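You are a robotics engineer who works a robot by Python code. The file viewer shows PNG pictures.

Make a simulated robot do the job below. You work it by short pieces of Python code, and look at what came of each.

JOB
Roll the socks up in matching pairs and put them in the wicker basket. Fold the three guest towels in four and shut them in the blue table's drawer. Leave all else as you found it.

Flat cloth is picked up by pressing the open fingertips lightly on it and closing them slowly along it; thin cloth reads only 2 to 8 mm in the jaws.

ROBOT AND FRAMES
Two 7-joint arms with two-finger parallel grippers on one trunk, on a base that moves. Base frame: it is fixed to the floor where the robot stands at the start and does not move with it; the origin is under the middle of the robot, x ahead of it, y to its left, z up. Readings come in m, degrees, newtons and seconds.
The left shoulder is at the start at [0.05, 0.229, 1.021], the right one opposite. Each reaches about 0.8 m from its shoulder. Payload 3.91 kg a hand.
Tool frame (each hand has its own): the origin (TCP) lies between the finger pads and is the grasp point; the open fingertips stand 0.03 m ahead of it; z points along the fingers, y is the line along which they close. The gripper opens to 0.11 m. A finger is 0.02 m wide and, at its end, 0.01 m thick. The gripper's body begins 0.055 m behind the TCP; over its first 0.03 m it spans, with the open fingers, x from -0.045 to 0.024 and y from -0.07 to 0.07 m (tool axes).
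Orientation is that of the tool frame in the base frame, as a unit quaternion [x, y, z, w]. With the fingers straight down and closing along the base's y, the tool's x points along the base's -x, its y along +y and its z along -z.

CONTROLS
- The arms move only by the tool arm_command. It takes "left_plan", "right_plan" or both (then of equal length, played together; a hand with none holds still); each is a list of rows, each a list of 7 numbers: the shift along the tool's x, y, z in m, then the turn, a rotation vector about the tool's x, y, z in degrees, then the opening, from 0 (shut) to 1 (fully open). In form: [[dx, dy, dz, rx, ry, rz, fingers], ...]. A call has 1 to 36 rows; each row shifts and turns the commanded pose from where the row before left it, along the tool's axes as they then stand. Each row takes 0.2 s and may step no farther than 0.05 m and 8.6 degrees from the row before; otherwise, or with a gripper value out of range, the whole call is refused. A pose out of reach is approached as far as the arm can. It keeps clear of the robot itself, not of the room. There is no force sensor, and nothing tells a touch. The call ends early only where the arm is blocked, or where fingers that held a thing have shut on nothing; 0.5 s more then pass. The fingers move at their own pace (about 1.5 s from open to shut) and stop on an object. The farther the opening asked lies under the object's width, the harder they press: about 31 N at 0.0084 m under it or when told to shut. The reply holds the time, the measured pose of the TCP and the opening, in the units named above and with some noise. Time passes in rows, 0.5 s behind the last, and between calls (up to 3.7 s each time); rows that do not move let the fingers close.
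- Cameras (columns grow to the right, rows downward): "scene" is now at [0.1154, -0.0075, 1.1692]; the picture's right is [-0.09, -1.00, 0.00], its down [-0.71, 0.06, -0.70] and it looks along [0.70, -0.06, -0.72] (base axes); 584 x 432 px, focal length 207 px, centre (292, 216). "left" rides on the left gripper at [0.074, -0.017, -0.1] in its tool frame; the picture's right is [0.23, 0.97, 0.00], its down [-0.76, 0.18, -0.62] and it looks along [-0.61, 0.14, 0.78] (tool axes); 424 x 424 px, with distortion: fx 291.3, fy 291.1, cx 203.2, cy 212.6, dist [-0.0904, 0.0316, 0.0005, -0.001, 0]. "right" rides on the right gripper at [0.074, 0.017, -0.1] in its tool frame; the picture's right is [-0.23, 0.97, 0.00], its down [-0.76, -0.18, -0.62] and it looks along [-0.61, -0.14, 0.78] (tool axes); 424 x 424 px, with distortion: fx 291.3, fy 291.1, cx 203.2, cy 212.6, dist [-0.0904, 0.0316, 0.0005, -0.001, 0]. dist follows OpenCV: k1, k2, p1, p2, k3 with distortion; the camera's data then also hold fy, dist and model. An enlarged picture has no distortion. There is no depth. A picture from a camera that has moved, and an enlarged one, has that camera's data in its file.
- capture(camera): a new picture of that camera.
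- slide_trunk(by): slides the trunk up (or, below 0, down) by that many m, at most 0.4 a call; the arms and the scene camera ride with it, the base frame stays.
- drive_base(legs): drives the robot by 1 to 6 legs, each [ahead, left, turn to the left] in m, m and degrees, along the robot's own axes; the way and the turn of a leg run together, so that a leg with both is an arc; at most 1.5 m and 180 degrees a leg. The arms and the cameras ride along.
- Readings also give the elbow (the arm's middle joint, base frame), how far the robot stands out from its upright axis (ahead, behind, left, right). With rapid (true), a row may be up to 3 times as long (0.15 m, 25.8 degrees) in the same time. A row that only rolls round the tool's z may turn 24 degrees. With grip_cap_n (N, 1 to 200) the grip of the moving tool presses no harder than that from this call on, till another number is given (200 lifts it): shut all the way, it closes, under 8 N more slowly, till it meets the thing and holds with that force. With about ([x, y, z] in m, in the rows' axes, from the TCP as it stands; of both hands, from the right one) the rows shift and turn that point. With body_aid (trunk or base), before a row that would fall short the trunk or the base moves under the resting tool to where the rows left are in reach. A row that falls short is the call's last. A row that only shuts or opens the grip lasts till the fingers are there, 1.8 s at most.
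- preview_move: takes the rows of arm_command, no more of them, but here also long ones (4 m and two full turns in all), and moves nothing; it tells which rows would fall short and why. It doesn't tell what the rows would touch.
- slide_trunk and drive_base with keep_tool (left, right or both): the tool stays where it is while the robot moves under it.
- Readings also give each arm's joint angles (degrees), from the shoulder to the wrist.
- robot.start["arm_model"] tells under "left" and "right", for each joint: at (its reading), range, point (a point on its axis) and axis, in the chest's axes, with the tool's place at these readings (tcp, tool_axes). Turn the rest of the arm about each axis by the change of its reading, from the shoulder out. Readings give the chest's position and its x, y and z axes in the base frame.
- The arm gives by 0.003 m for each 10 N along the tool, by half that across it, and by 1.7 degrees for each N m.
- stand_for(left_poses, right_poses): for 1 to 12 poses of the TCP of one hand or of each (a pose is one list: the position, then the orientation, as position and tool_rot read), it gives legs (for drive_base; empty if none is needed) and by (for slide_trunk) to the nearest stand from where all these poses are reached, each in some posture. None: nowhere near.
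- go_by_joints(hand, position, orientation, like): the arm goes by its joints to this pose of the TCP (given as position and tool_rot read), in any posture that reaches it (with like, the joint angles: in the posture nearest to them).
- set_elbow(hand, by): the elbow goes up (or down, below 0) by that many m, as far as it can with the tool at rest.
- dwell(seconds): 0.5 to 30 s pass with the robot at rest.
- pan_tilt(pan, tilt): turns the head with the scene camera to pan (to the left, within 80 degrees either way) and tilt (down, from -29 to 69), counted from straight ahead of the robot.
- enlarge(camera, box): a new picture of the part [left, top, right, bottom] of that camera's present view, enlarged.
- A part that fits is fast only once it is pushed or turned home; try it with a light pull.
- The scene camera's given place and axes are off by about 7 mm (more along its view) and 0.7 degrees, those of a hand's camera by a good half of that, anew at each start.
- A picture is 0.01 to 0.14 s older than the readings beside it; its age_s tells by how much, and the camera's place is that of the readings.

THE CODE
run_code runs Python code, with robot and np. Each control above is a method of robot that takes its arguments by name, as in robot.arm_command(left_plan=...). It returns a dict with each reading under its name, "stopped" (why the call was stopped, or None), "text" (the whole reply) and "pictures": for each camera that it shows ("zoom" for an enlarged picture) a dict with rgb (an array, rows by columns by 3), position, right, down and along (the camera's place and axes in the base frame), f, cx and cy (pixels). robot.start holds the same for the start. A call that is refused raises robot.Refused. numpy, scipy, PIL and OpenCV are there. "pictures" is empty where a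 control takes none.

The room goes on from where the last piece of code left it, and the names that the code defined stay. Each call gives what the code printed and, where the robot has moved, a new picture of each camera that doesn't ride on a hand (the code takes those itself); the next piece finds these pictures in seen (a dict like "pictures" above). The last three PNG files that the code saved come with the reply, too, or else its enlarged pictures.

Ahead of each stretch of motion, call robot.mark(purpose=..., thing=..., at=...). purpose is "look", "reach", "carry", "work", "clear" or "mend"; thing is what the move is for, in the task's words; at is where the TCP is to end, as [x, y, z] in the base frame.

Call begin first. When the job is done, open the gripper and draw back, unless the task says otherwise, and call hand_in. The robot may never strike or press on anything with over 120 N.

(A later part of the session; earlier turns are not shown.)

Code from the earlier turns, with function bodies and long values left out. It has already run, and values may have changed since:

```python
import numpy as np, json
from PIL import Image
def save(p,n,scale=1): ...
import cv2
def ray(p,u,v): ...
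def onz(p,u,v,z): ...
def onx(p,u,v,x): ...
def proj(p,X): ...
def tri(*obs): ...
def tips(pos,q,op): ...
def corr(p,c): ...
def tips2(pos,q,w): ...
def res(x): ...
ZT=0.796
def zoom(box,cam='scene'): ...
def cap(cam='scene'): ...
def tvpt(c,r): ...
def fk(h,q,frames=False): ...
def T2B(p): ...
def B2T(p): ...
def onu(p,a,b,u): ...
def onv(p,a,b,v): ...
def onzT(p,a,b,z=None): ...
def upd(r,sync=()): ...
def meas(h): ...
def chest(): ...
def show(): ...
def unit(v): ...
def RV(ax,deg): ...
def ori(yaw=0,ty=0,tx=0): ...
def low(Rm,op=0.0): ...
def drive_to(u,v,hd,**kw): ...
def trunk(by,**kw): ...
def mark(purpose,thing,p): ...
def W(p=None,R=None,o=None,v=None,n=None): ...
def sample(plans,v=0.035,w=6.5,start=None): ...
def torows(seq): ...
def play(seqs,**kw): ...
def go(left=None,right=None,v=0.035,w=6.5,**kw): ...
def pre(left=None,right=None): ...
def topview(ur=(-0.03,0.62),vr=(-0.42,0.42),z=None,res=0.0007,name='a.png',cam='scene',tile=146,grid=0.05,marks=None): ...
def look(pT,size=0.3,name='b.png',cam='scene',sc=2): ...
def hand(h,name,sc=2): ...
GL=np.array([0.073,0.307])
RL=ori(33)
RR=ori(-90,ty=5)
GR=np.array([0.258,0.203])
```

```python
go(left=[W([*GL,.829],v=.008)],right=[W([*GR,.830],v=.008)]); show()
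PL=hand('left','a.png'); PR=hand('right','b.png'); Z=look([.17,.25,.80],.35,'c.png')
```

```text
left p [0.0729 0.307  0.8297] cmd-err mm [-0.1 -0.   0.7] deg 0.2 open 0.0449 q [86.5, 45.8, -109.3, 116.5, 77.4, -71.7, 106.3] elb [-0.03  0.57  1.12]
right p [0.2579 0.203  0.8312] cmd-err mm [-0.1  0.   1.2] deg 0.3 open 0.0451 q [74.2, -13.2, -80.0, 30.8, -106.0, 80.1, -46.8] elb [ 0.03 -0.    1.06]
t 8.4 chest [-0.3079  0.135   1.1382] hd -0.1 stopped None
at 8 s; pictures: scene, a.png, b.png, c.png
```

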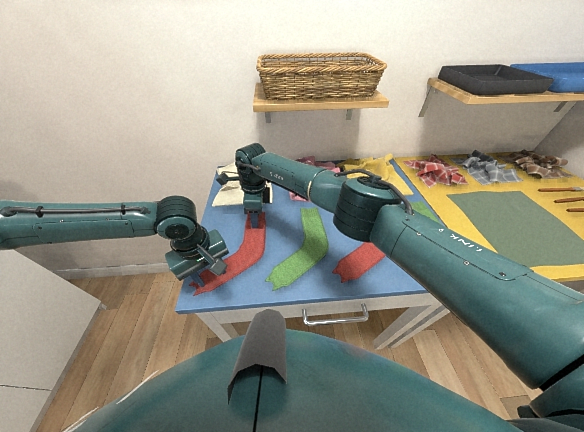

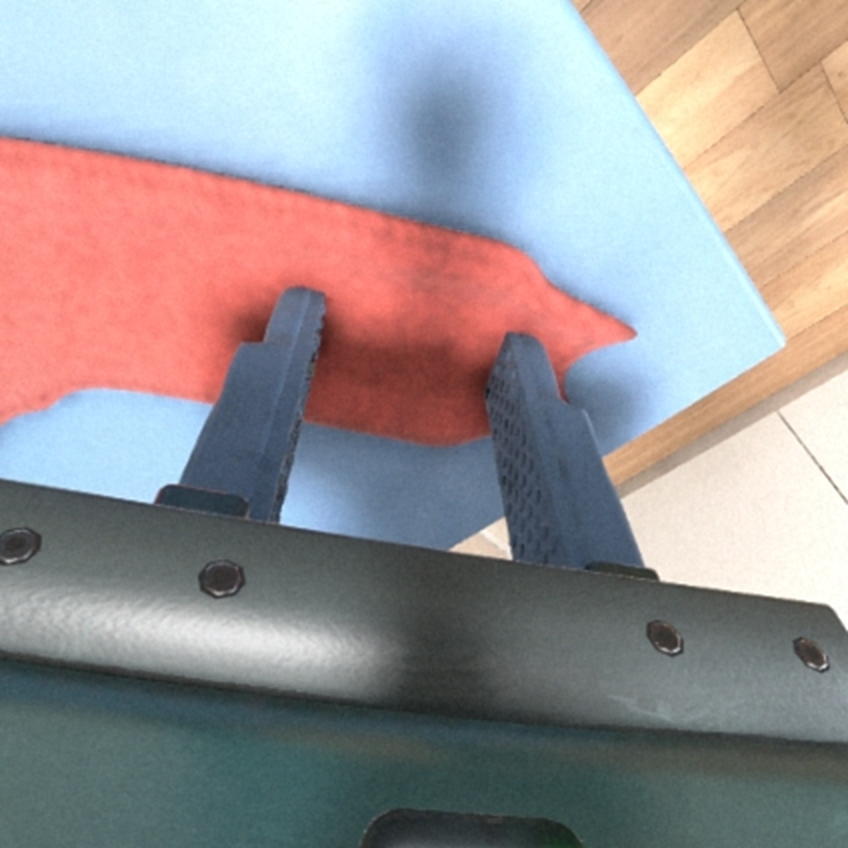

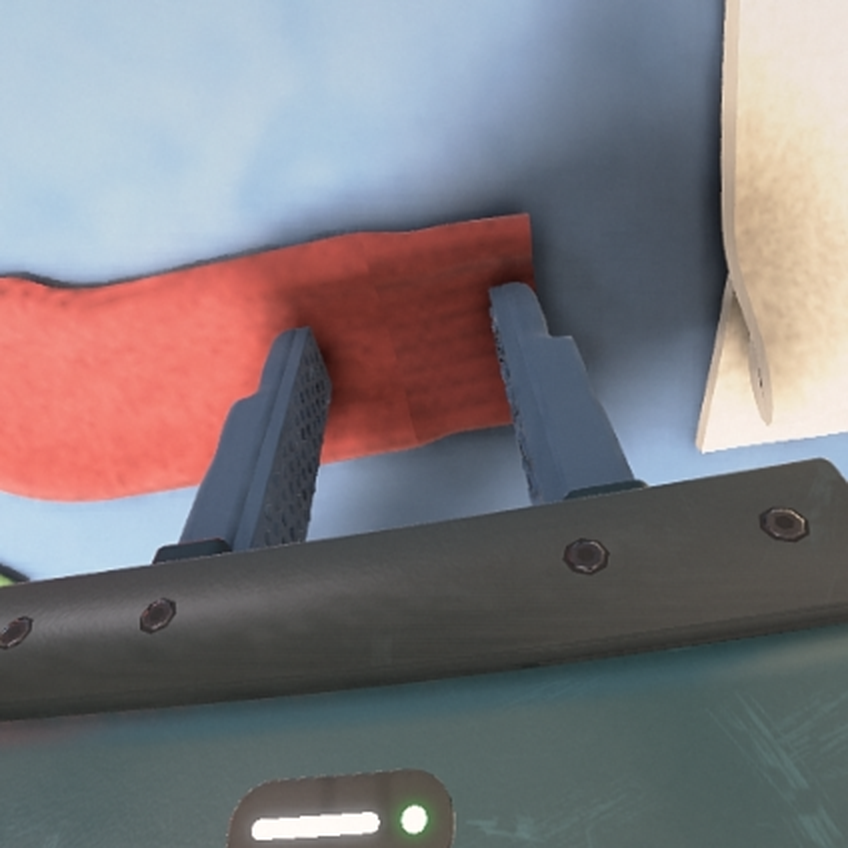

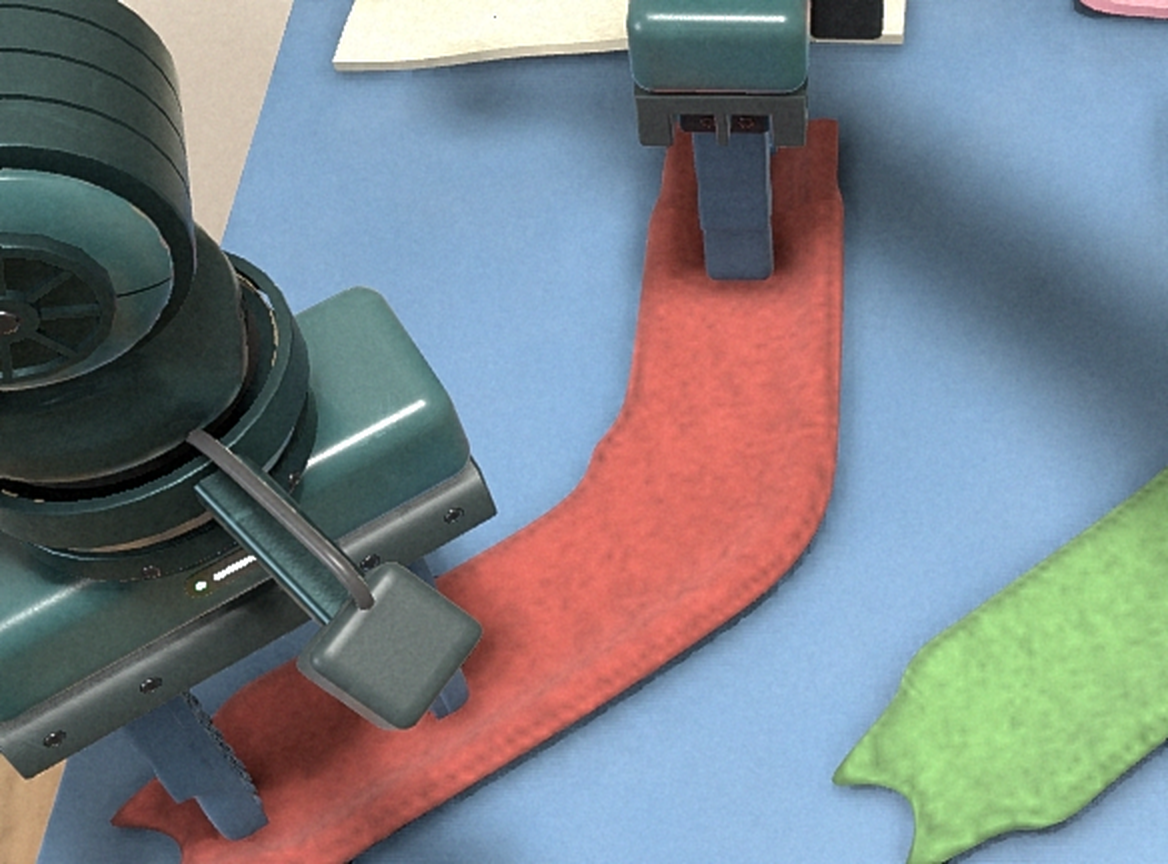

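```python
go(left=[W([*GL,.8275],n=1),W(o=0,n=7),W(n=1)],right=[W([*GR,.829],n=1),W(o=0,n=7),W(n=1)]); show()
PL=hand('left','a.png'); PR=hand('right','b.png'); Z=look([.17,.25,.80],.35,'c.png')
```

```text
left p [0.0732 0.3067 0.8287] cmd-err mm [ 0.2 -0.3  1.2] deg 0.3 open 0.0031 q [86.3, 45.8, -109.1, 116.2, 77.5, -71.6, 105.9] elb [-0.03  0.57  1.12]
right p [0.2573 0.2027 0.8308] cmd-err mm [-0.7 -0.3  1.8] deg 0.2 open 0.0031 q [74.2, -13.2, -80.0, 30.6, -105.8, 80.1, -47.0] elb [ 0.03 -0.    1.06]
t 11.9 chest [-0.3083  0.1349  1.1381] hd -0.1 stopped None
at 12 s; pictures: scene, a.png, b.png, c.png
```

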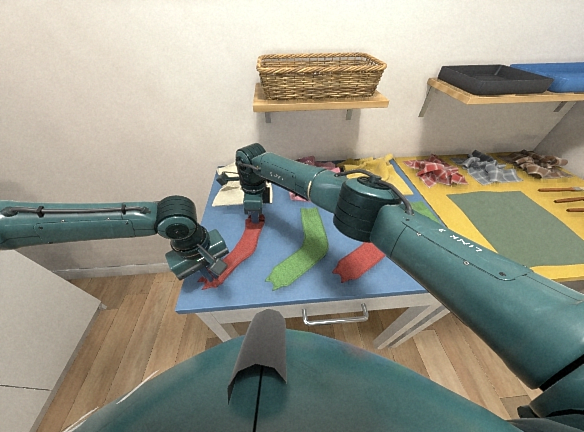

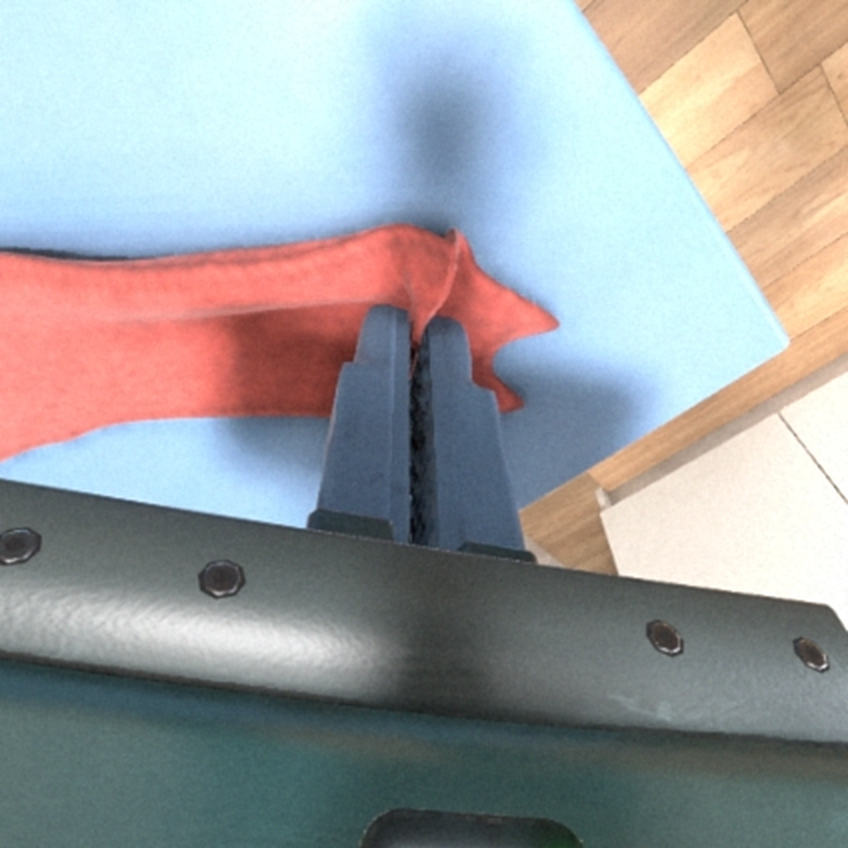

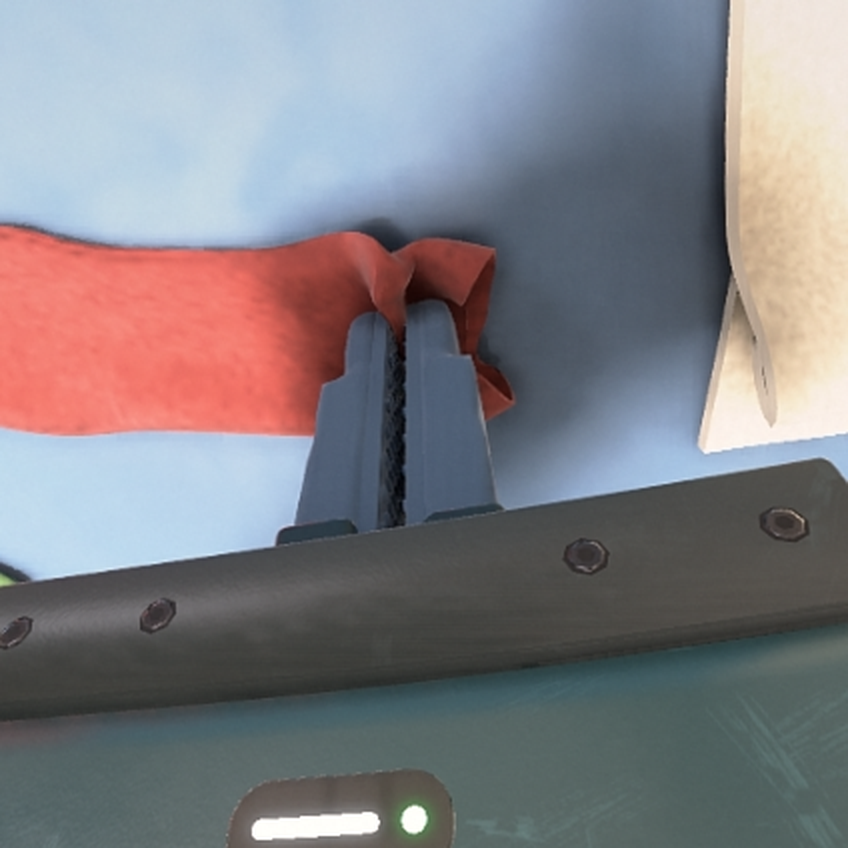

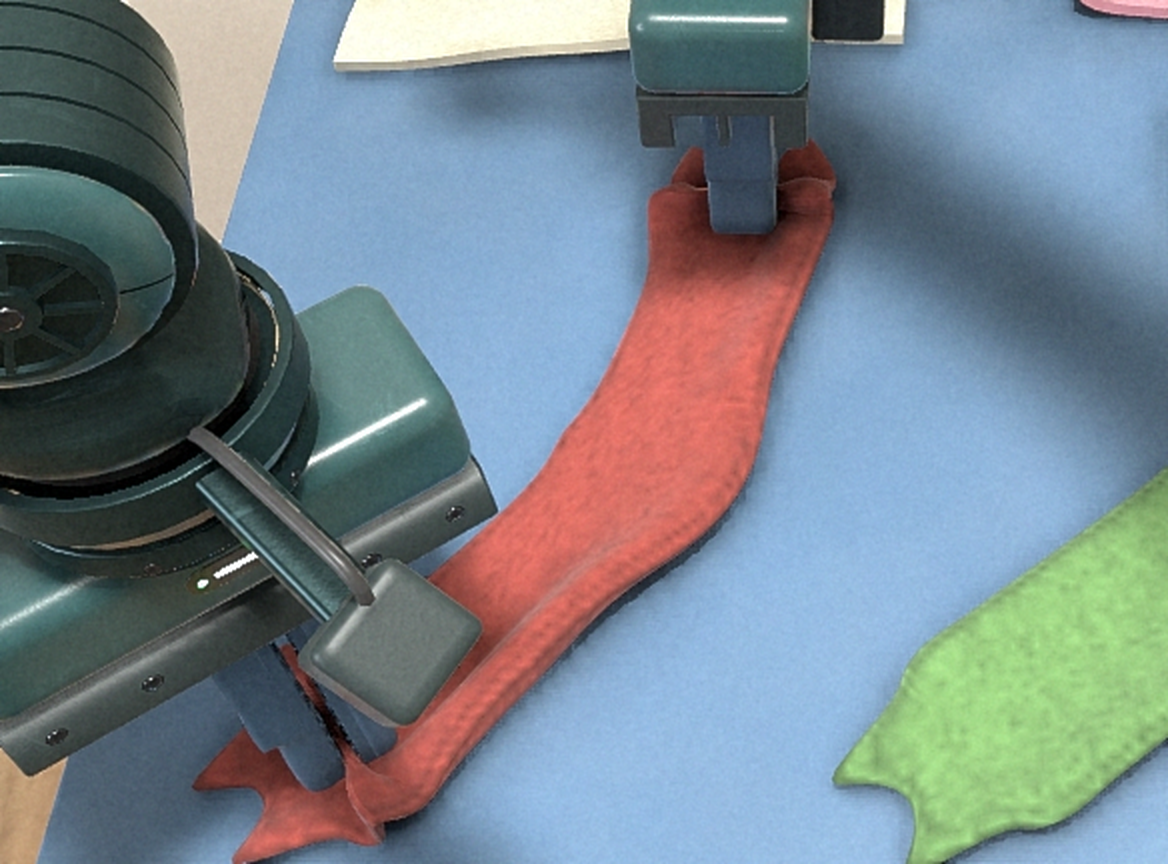

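```python
dl=np.array([.54,-.84])*.019; dr=np.array([-.019,0])
TL=np.array([0.076,-0.051]); TR=np.array([0.258,-0.162])
mark('carry','red sock',[*(TR+dr),.84])
go(left=[W([*(GL+dl+[0,-.02]),.885],ori(33,tx=5)),W([*(TL+dl+[0,.03]),.89],ori(32,tx=5)),W([*(TL+dl),.852],v=.02)],
   right=[W([*(GR+dr+[0,-.02]),.885],ori(-90,ty=3,tx=5)),W([*(TR+dr+[0,.03]),.89],ori(-92,tx=5)),W([*(TR+dr),.852],v=.02)]); show()
PL=hand('left','a.png'); PR=hand('right','b.png'); Z=look([.17,-.1,.80],.35,'c.png')
```

```text
left p [ 0.0863 -0.0676  0.8523] cmd-err mm [ 0.  -0.6  0.3] deg 0.3 open 0.0031 q [83.1, -20.2, -100.7, 62.5, 85.7, -75.1, 115.9] elb [0.02 0.24 1.1 ]
right p [ 0.2399 -0.1618  0.8523] cmd-err mm [0.9 0.2 0.3] deg 0.2 open 0.0031 q [71.9, 40.1, -75.6, 68.4, -101.3, 91.7, -61.4] elb [-0.02 -0.28  1.06]
t 15.4 chest [-0.3081  0.1349  1.1333] hd -0.1 stopped None
at 15 s; pictures: scene, a.png, b.png, c.png
```

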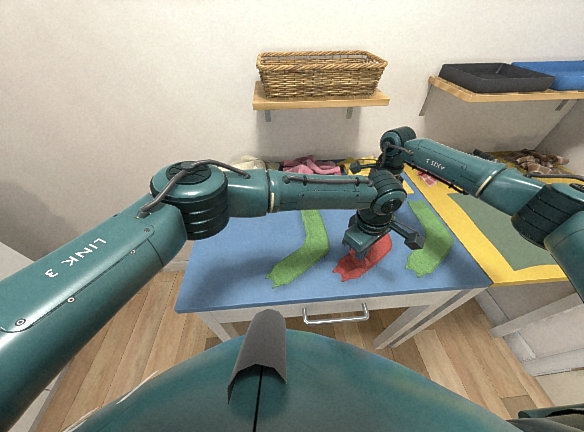

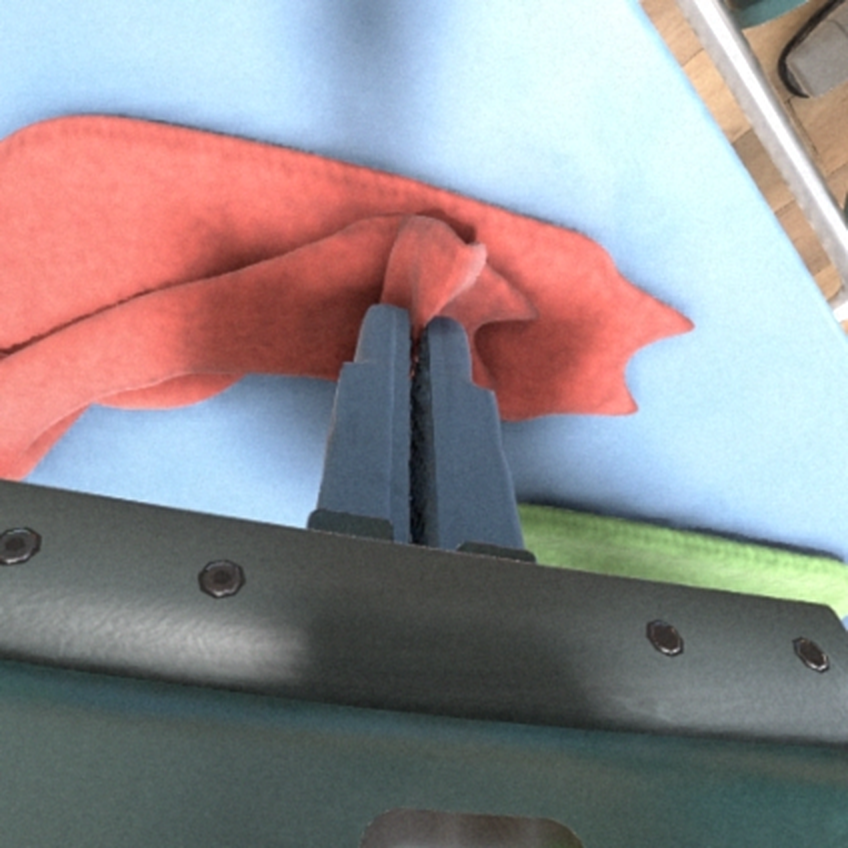

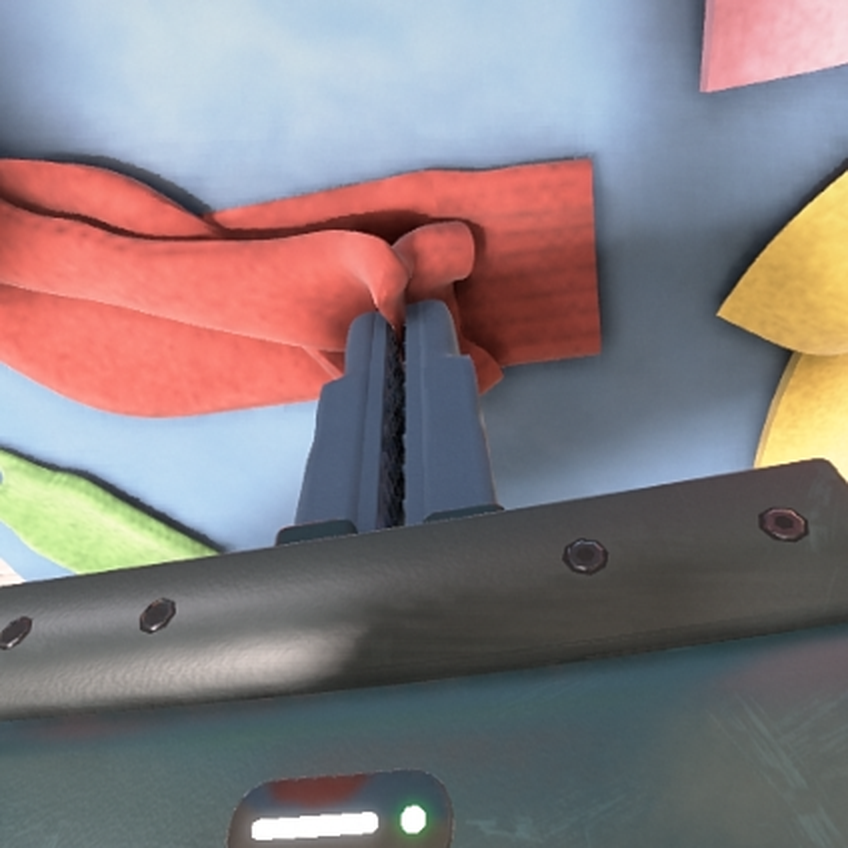

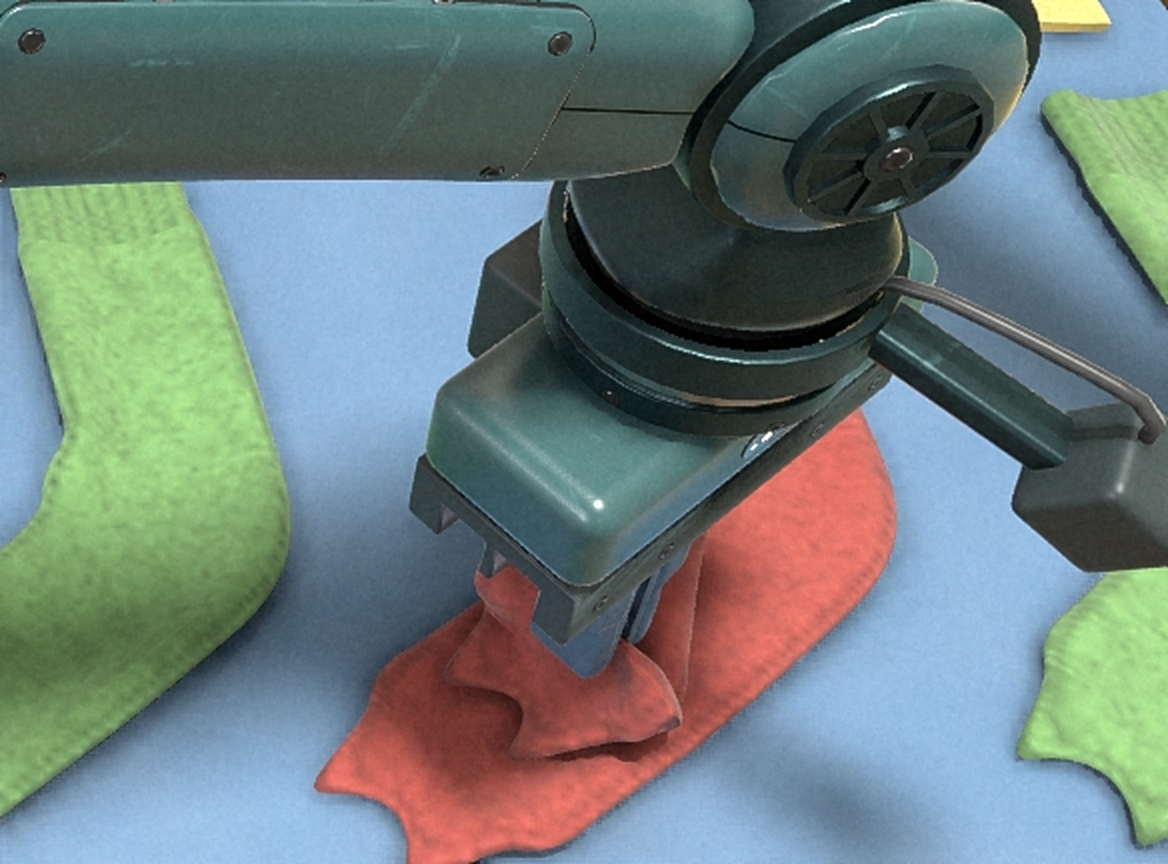

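```python
nrm=np.array([-.52,-.85])
def arc(T_,R_):
    return [W([*(T_+nrm*.02),.905],R_),W([*(T_+nrm*.068),.908]),W([*(T_+nrm*.06),.893],v=.02),W([*(T_+nrm*.028),.874],v=.02),W([*T_,.842],v=.02)]
al=arc(TL+dl,ori(32,tx=8)); ar=arc(TR+dr,ori(-92,tx=5)); al[-1]['R']=ori(32,tx=4); ar[-1]['R']=ori(-92,tx=4)
pre(left=al,right=ar)
```

```text
left hand would fall short: row 2, 3 (row 2: joint 2 at its end (1 is at the shoulder); short by 0.03 m and 0.0 degrees; another posture of the arm reaches the last pose; with body_aid the robot looks for a place from which the rows are in reach)
at 15 s; pictures: scene
```

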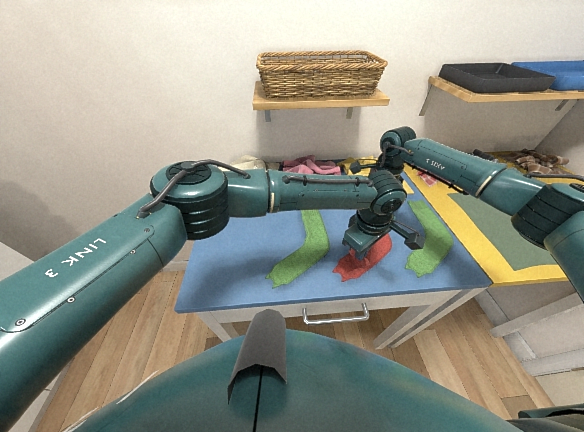

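```python
al[0]['R']=ori(32,tx=8,ty=10); al[1]['R']=ori(32,tx=9,ty=22); al[3]['R']=ori(32,tx=6,ty=12)
ar[0]['R']=ori(-92,tx=6,ty=-4); ar[1]['R']=ori(-92,tx=7,ty=-12); ar[3]['R']=ori(-92,tx=5,ty=-6)
t=robot.preview_move(left_plan=torows(sample({'left':al,'right':ar})['left']),right_plan=torows(sample({'left':al,'right':ar})['right']))['text']; print(t)
if 'every row' in t:
    mark('mend','red sock',[*(TR+dr),.842])
    go(left=al,right=ar); show()
    PL=hand('left','a.png'); PR=hand('right','b.png'); Z=look([.17,-.1,.80],.35,'c.png')
```

```text
every row is in reach
left p [ 0.0848 -0.0678  0.8419] cmd-err mm [-1.4 -0.9 -0.1] deg 0.2 open 0.0031 q [80.7, -21.5, -101.5, 59.5, 85.0, -75.3, 114.7] elb [0.02 0.23 1.09]
right p [ 0.2392 -0.1614  0.842 ] cmd-err mm [0.2 0.6 0. ] deg 0.2 open 0.0031 q [70.2, 40.4, -76.1, 68.7, -102.4, 88.8, -61.0] elb [-0.02 -0.28  1.06]
t 18.5 chest [-0.3079  0.1349  1.1403] hd -0.1 stopped None
at 19 s; pictures: scene, a.png, b.png, c.png
```

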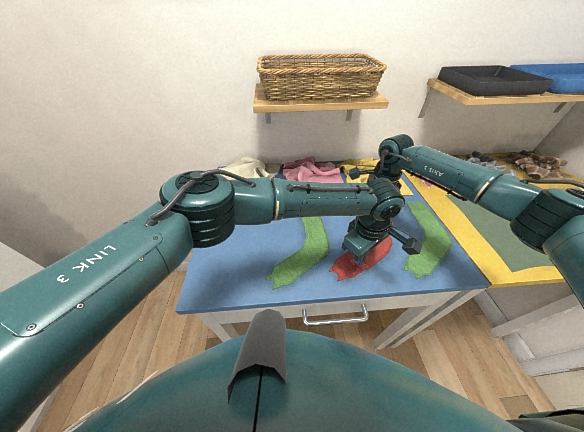

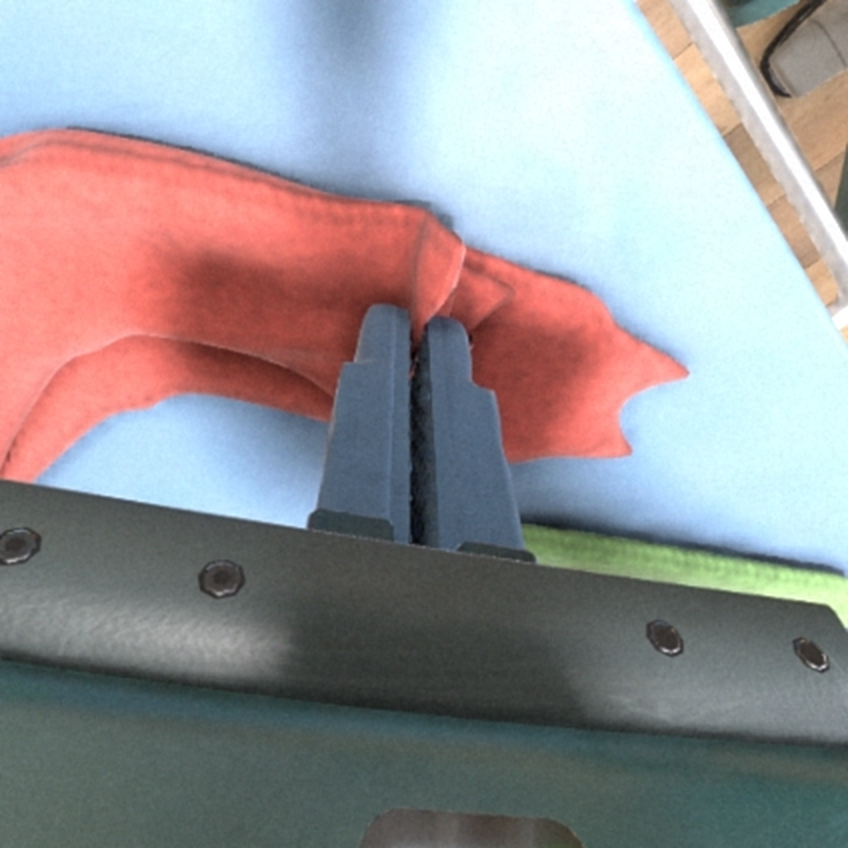

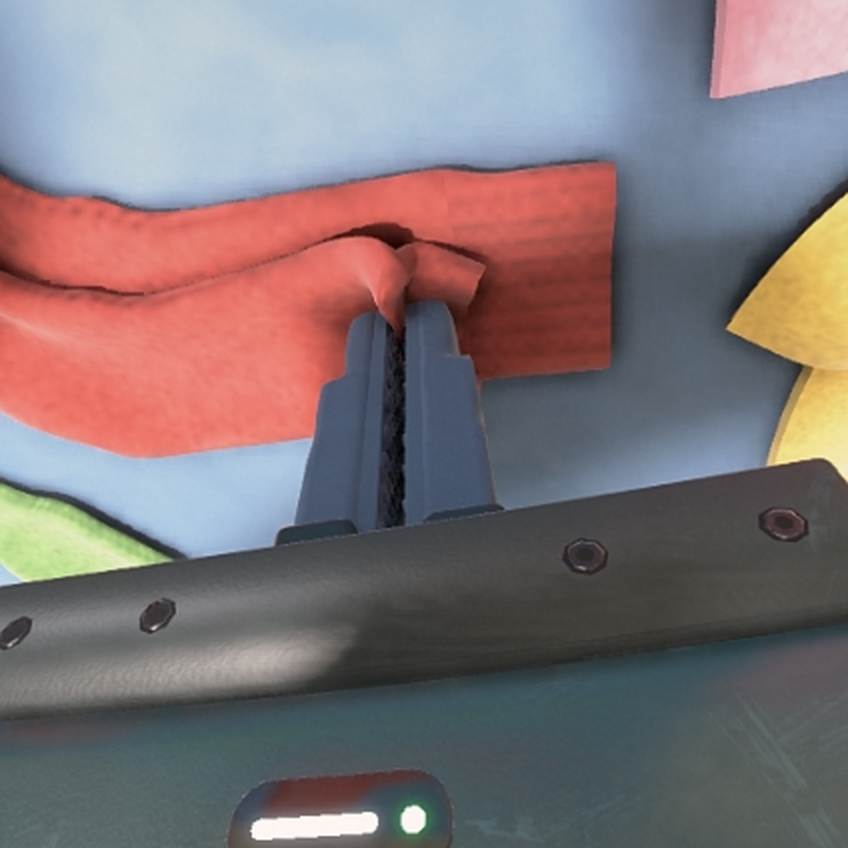

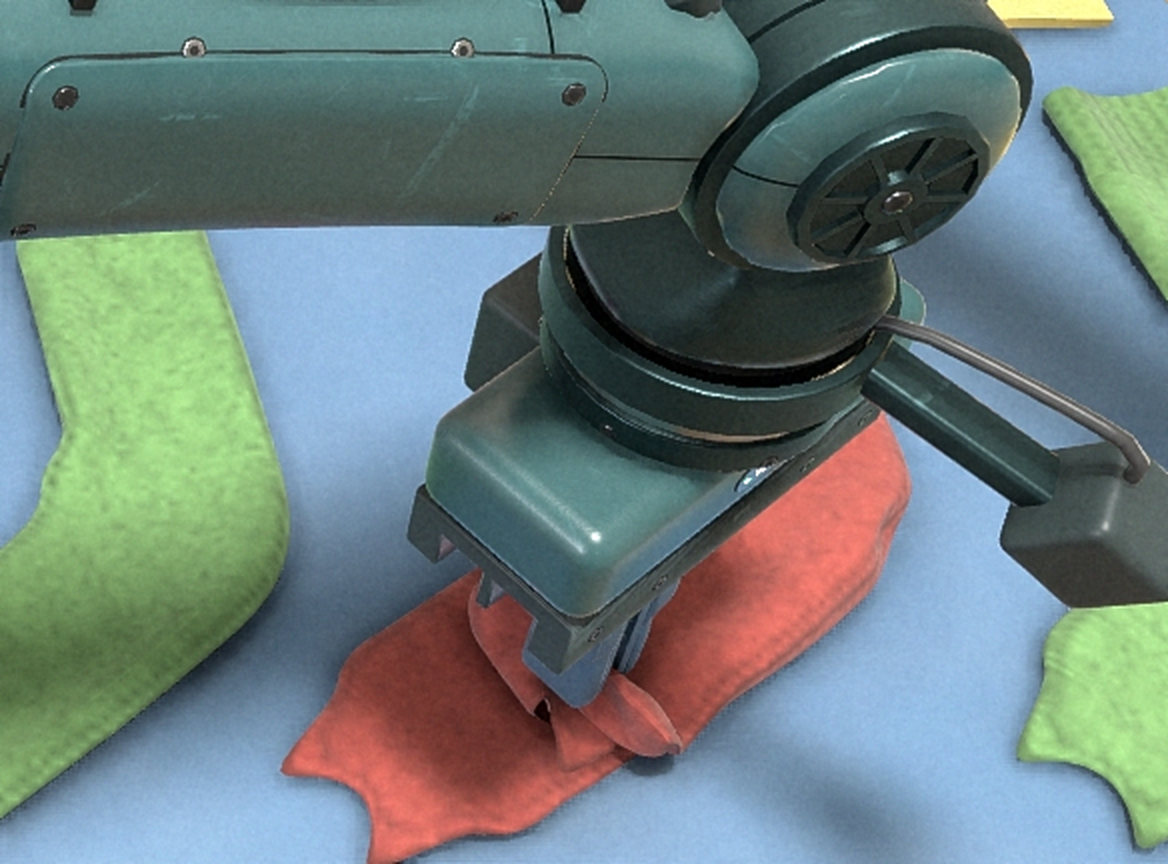

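```python
mark('clear','red sock',[*TR,.93])
go(left=[W([*(TL+dl*.7-nrm*.008),.840],o=.014,n=2),W([*(TL-nrm*.008),.841],ori(32),o=.05,n=3),W([*(TL-nrm*.008),.87]),W([.07,.10,.93],ori(32))],
   right=[W([*(TR+dr*.7-nrm*.008),.840],o=.014,n=2),W([*(TR-nrm*.008),.841],ori(-92),o=.05,n=3),W([*(TR-nrm*.008),.87]),W([.25,-.2,.93],ori(-92))]); show()
PL=hand('left','a.png'); PR=hand('right','b.png'); Z=look([.17,-.1,.80],.35,'c.png')
```

```text
left p [0.0692 0.0995 0.9298] cmd-err mm [-0.8 -0.5 -0.2] deg 0.5 open 0.0502 q [93.3, 10.3, -96.5, 100.9, 92.1, -83.2, 122.4] elb [0.05 0.4  1.15]
right p [ 0.2502 -0.1993  0.9298] cmd-err mm [ 0.2  0.7 -0.2] deg 0.3 open 0.0502 q [78.3, 45.6, -73.1, 71.4, -100.7, 95.2, -64.0] elb [-0.03 -0.3   1.1 ]
t 21.4 chest [-0.3076  0.1349  1.1367] hd -0.1 stopped None
at 21 s; pictures: scene, a.png, b.png, c.png
```

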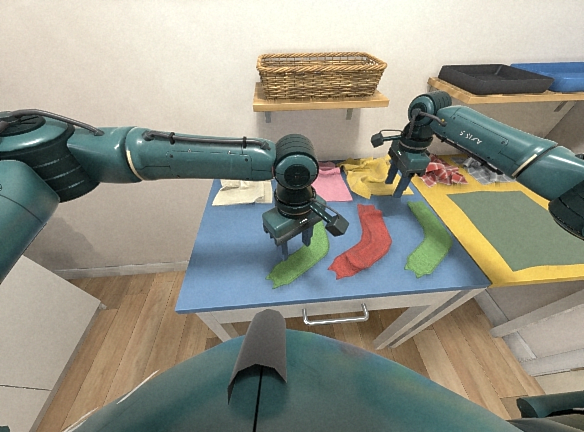

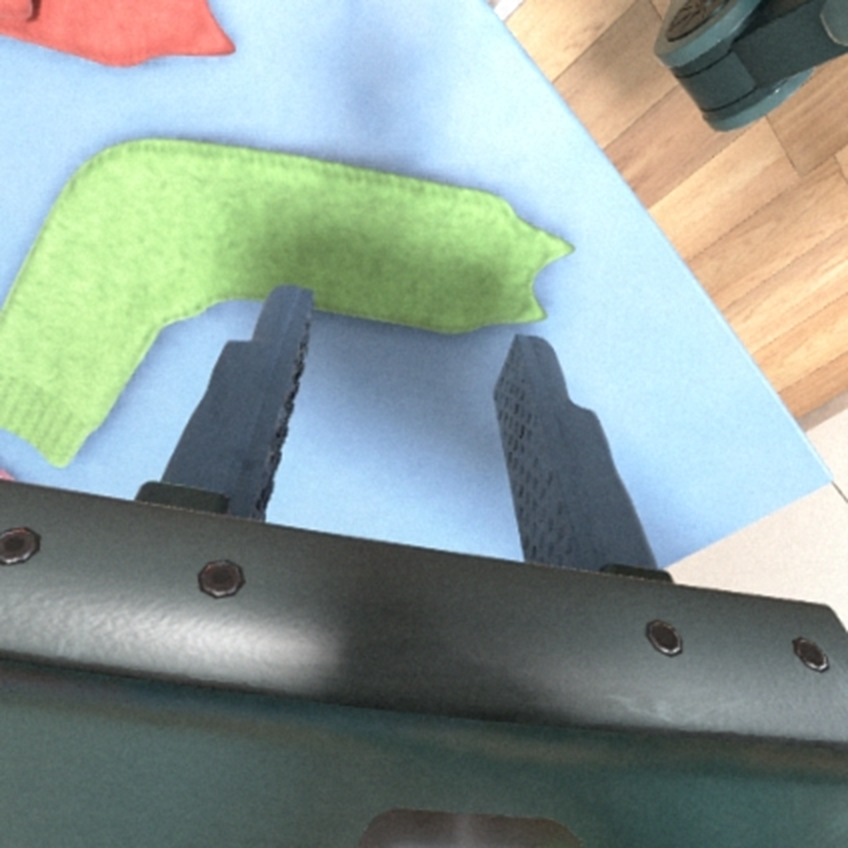

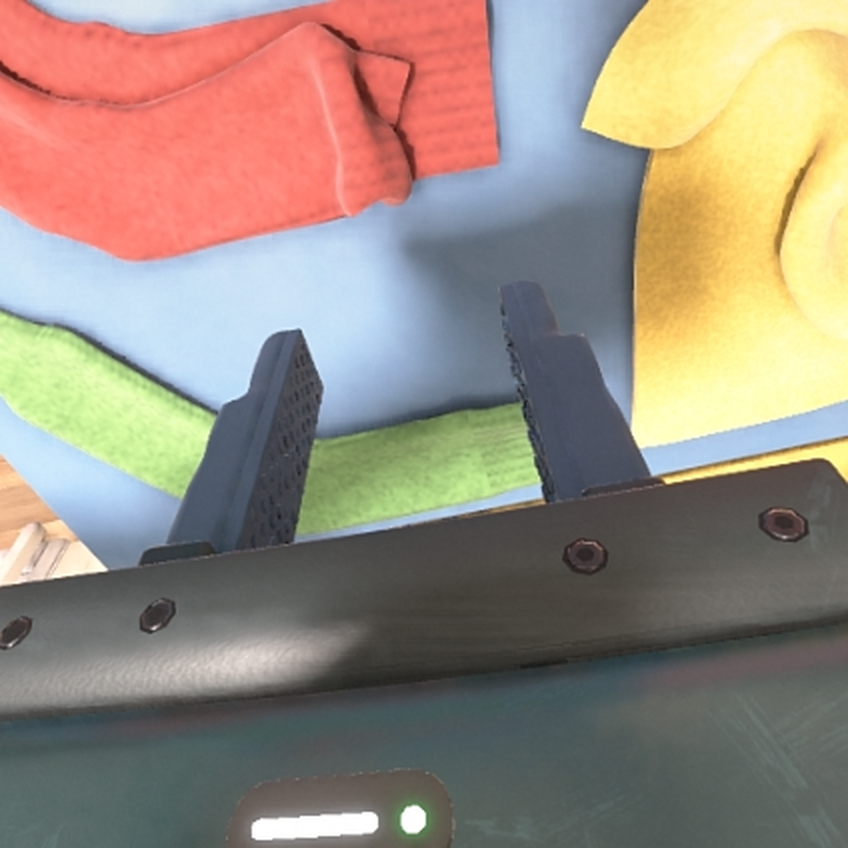

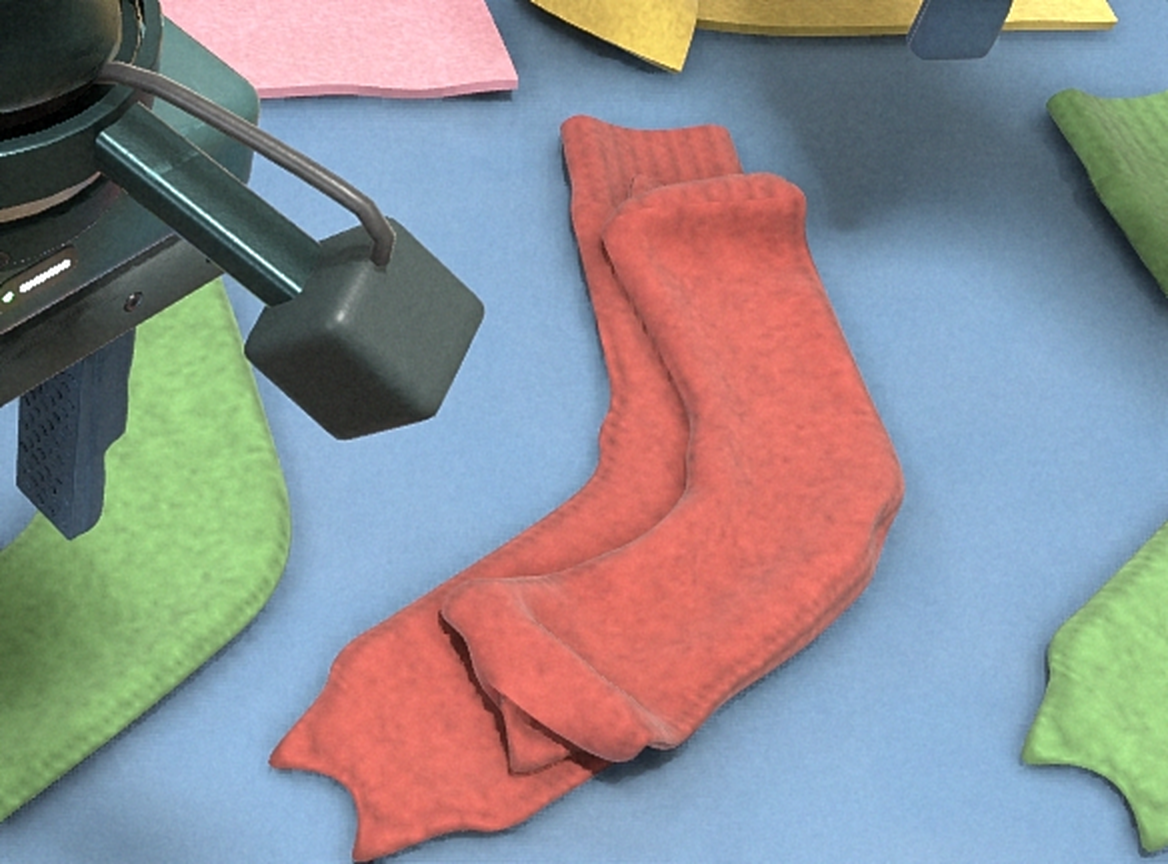

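```python
show()
tv=topview((0,.36),(-.3,.1),z=ZT+.006,res=.0004)
PL=cap('left'); zz=zoom([290,0,424,134],'left'); save(zz,'b.png',2)
for (a,b) in[(655,50),(720,130),(790,85)]:
    print([np.round(onzT(PL,a/2,b/2,z),3) for z in(0.05,0.15,0.25)])
```

```text
left p [0.0692 0.0995 0.9298] cmd-err mm [-0.8 -0.5 -0.2] deg 0.5 open 0.0502 q [93.3, 10.3, -96.5, 100.9, 92.1, -83.2, 122.4] elb [0.05 0.4  1.15]
right p [ 0.2502 -0.1993  0.9298] cmd-err mm [ 0.2  0.7 -0.2] deg 0.3 open 0.0502 q [78.3, 45.6, -73.1, 71.4, -100.7, 95.2, -64.0] elb [-0.03 -0.3   1.1 ]
t 21.4 chest [-0.3076  0.1349  1.1367] hd -0.1 stopped None
[array([-0.18 ,  0.344,  0.05 ]), array([-0.16 ,  0.314,  0.15 ]), array([-0.14 ,  0.283,  0.25 ])]
[array([-0.197,  0.51 ,  0.05 ]), array([-0.175,  0.463,  0.15 ]), array([-0.154,  0.416,  0.25 ])]
[array([-0.307,  0.525,  0.05 ]), array([-0.274,  0.477,  0.15 ]), array([-0.241,  0.428,  0.25 ])]
at 21 s; pictures: a.png, b.png
```

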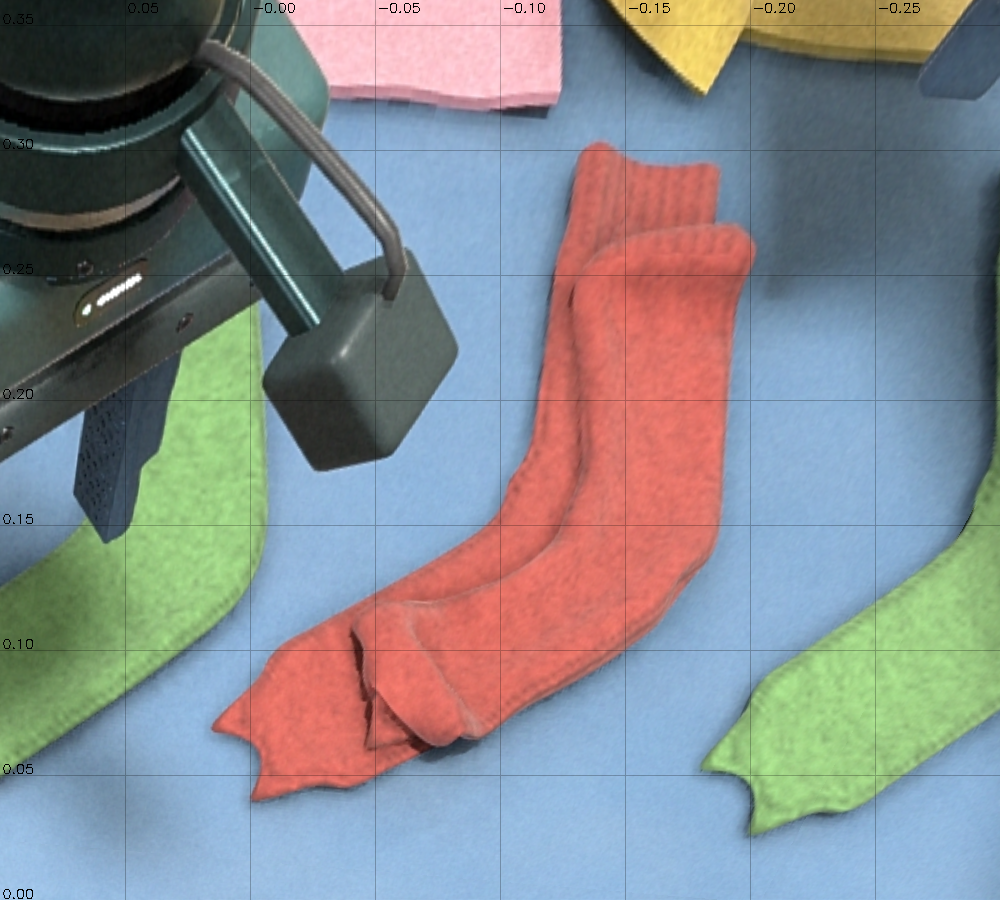

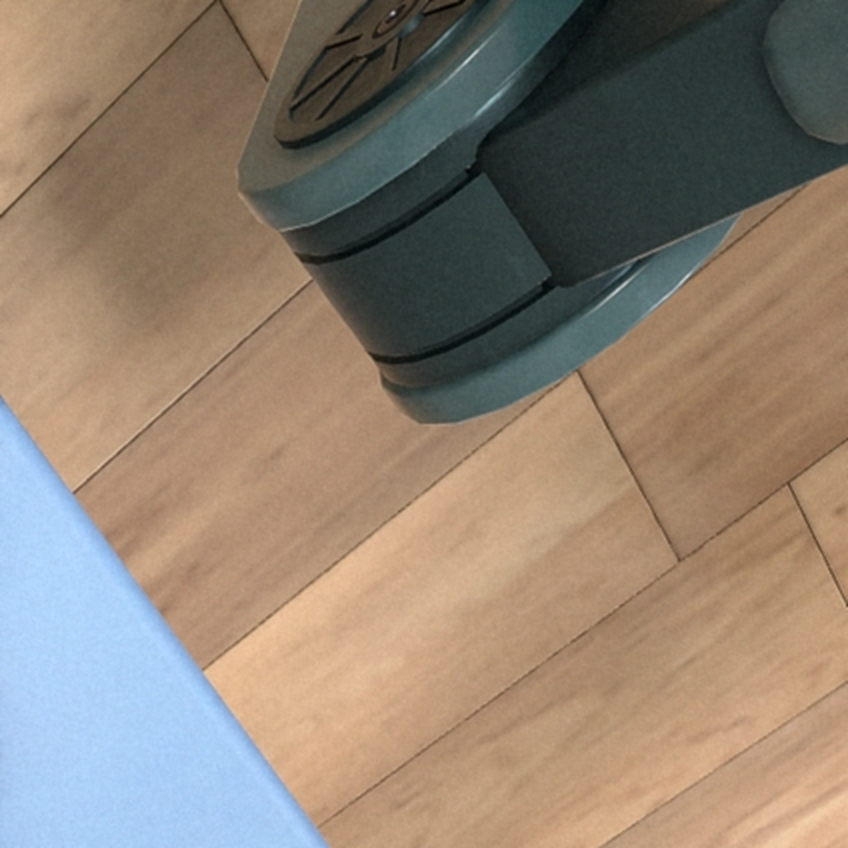

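```python
PLk=PL
ZTT={'left':0.7965,'right':0.798}
def dirv(adeg): return np.array([np.cos(np.radians(adeg)),np.sin(np.radians(adeg)),0.])
def rp(c,adeg,s,h,th,o=None,hd='right',flip=False,ref='mid',side=0,w=None,**k):
    "waypoint: the fingertips' middle (or the rear/front tip) stands s along the rolling line from c, h over the table; th>0 leans the wrist forward"
    a=dirv(adeg); Rm=ori(adeg+90,tx=-th) if flip else ori(adeg-90,tx=th)
    fw=Rm[:,1]*(-1 if flip else 1); w=(o if w is None else w) or 0
    tip=np.r_[c[0],c[1],ZTT[hd]+h]+a*s+dirv(adeg+90)*side
    if ref=='rear': tip=tip+fw*w/2
    if ref=='front': tip=tip-fw*w/2
    return W(tip-Rm[:,2]*.03,Rm,o,**k)
def pv(left=None,right=None,**k):
    pl={h:p for h,p in(('left',left),('right',right)) if p}; sq=sample(pl,**k); N=len(next(iter(sq.values())))
    idx=np.unique(np.round(np.linspace(0,N-1,min(N,37))).astype(int))
    t=robot.preview_move(**{h+'_plan':torows([q[i] for i in idx]) for h,q in sq.items()})['text']; print(N-1,'rows:',t); return 'every row' in t
c=(0.058,-0.001); A=-60
s1=[rp(c,A,.02,.05,-5,.034),rp(c,A,.028,.0025,-5,.034,ref='front',v=.02),rp(c,A,.028,.001,-5,0,ref='front',n=6),
    rp(c,A,.045,.035,15),rp(c,A,.075,.04,40),rp(c,A,.092,.024,52),rp(c,A,.092,.024,52,.02),rp(c,A,.12,.055,45,.03),rp(c,A,.06,.06,-20,.05),rp(c,A,.05,.003,-45,.05,ref='rear')]
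pv(left=[W([.08,.33,.95])]+[W()]*(len(s1)-1),right=s1)
```

```text
45 rows: every row is in reach
at 21 s; pictures: scene
```

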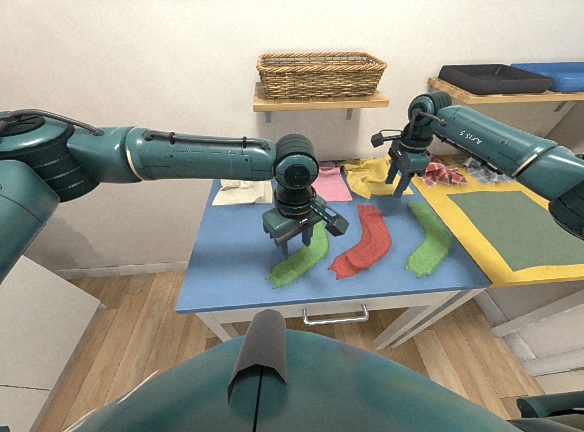

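```python
mark('reach','red socks',s1[2]['p'])
go(left=[W([.08,.33,.95]),W(),W(),W()],right=s1[:3]+[W(n=1)]); show()
PL=hand('left','a.png'); PR=hand('right','b.png'); Z=look([.1,-.06,.80],.3,'c.png')
```

```text
left p [0.0786 0.3295 0.9494] cmd-err mm [-1.4 -0.5 -0.6] deg 0.2 open 0.0502 q [96.3, 52.6, -97.7, 120.3, 91.9, -85.8, 99.6] elb [-0.05  0.6   1.16]
right p [ 0.0712 -0.0227  0.8298] cmd-err mm [0.5 0.3 0.9] deg 0.2 open 0.0022 q [60.1, 42.4, -79.6, 116.7, -117.6, 93.8, 41.9] elb [-0.05 -0.29  1.02]
t 26.2 chest [-0.308   0.135   1.1415] hd -0.1 stopped None
at 26 s; pictures: scene, a.png, b.png, c.png
```

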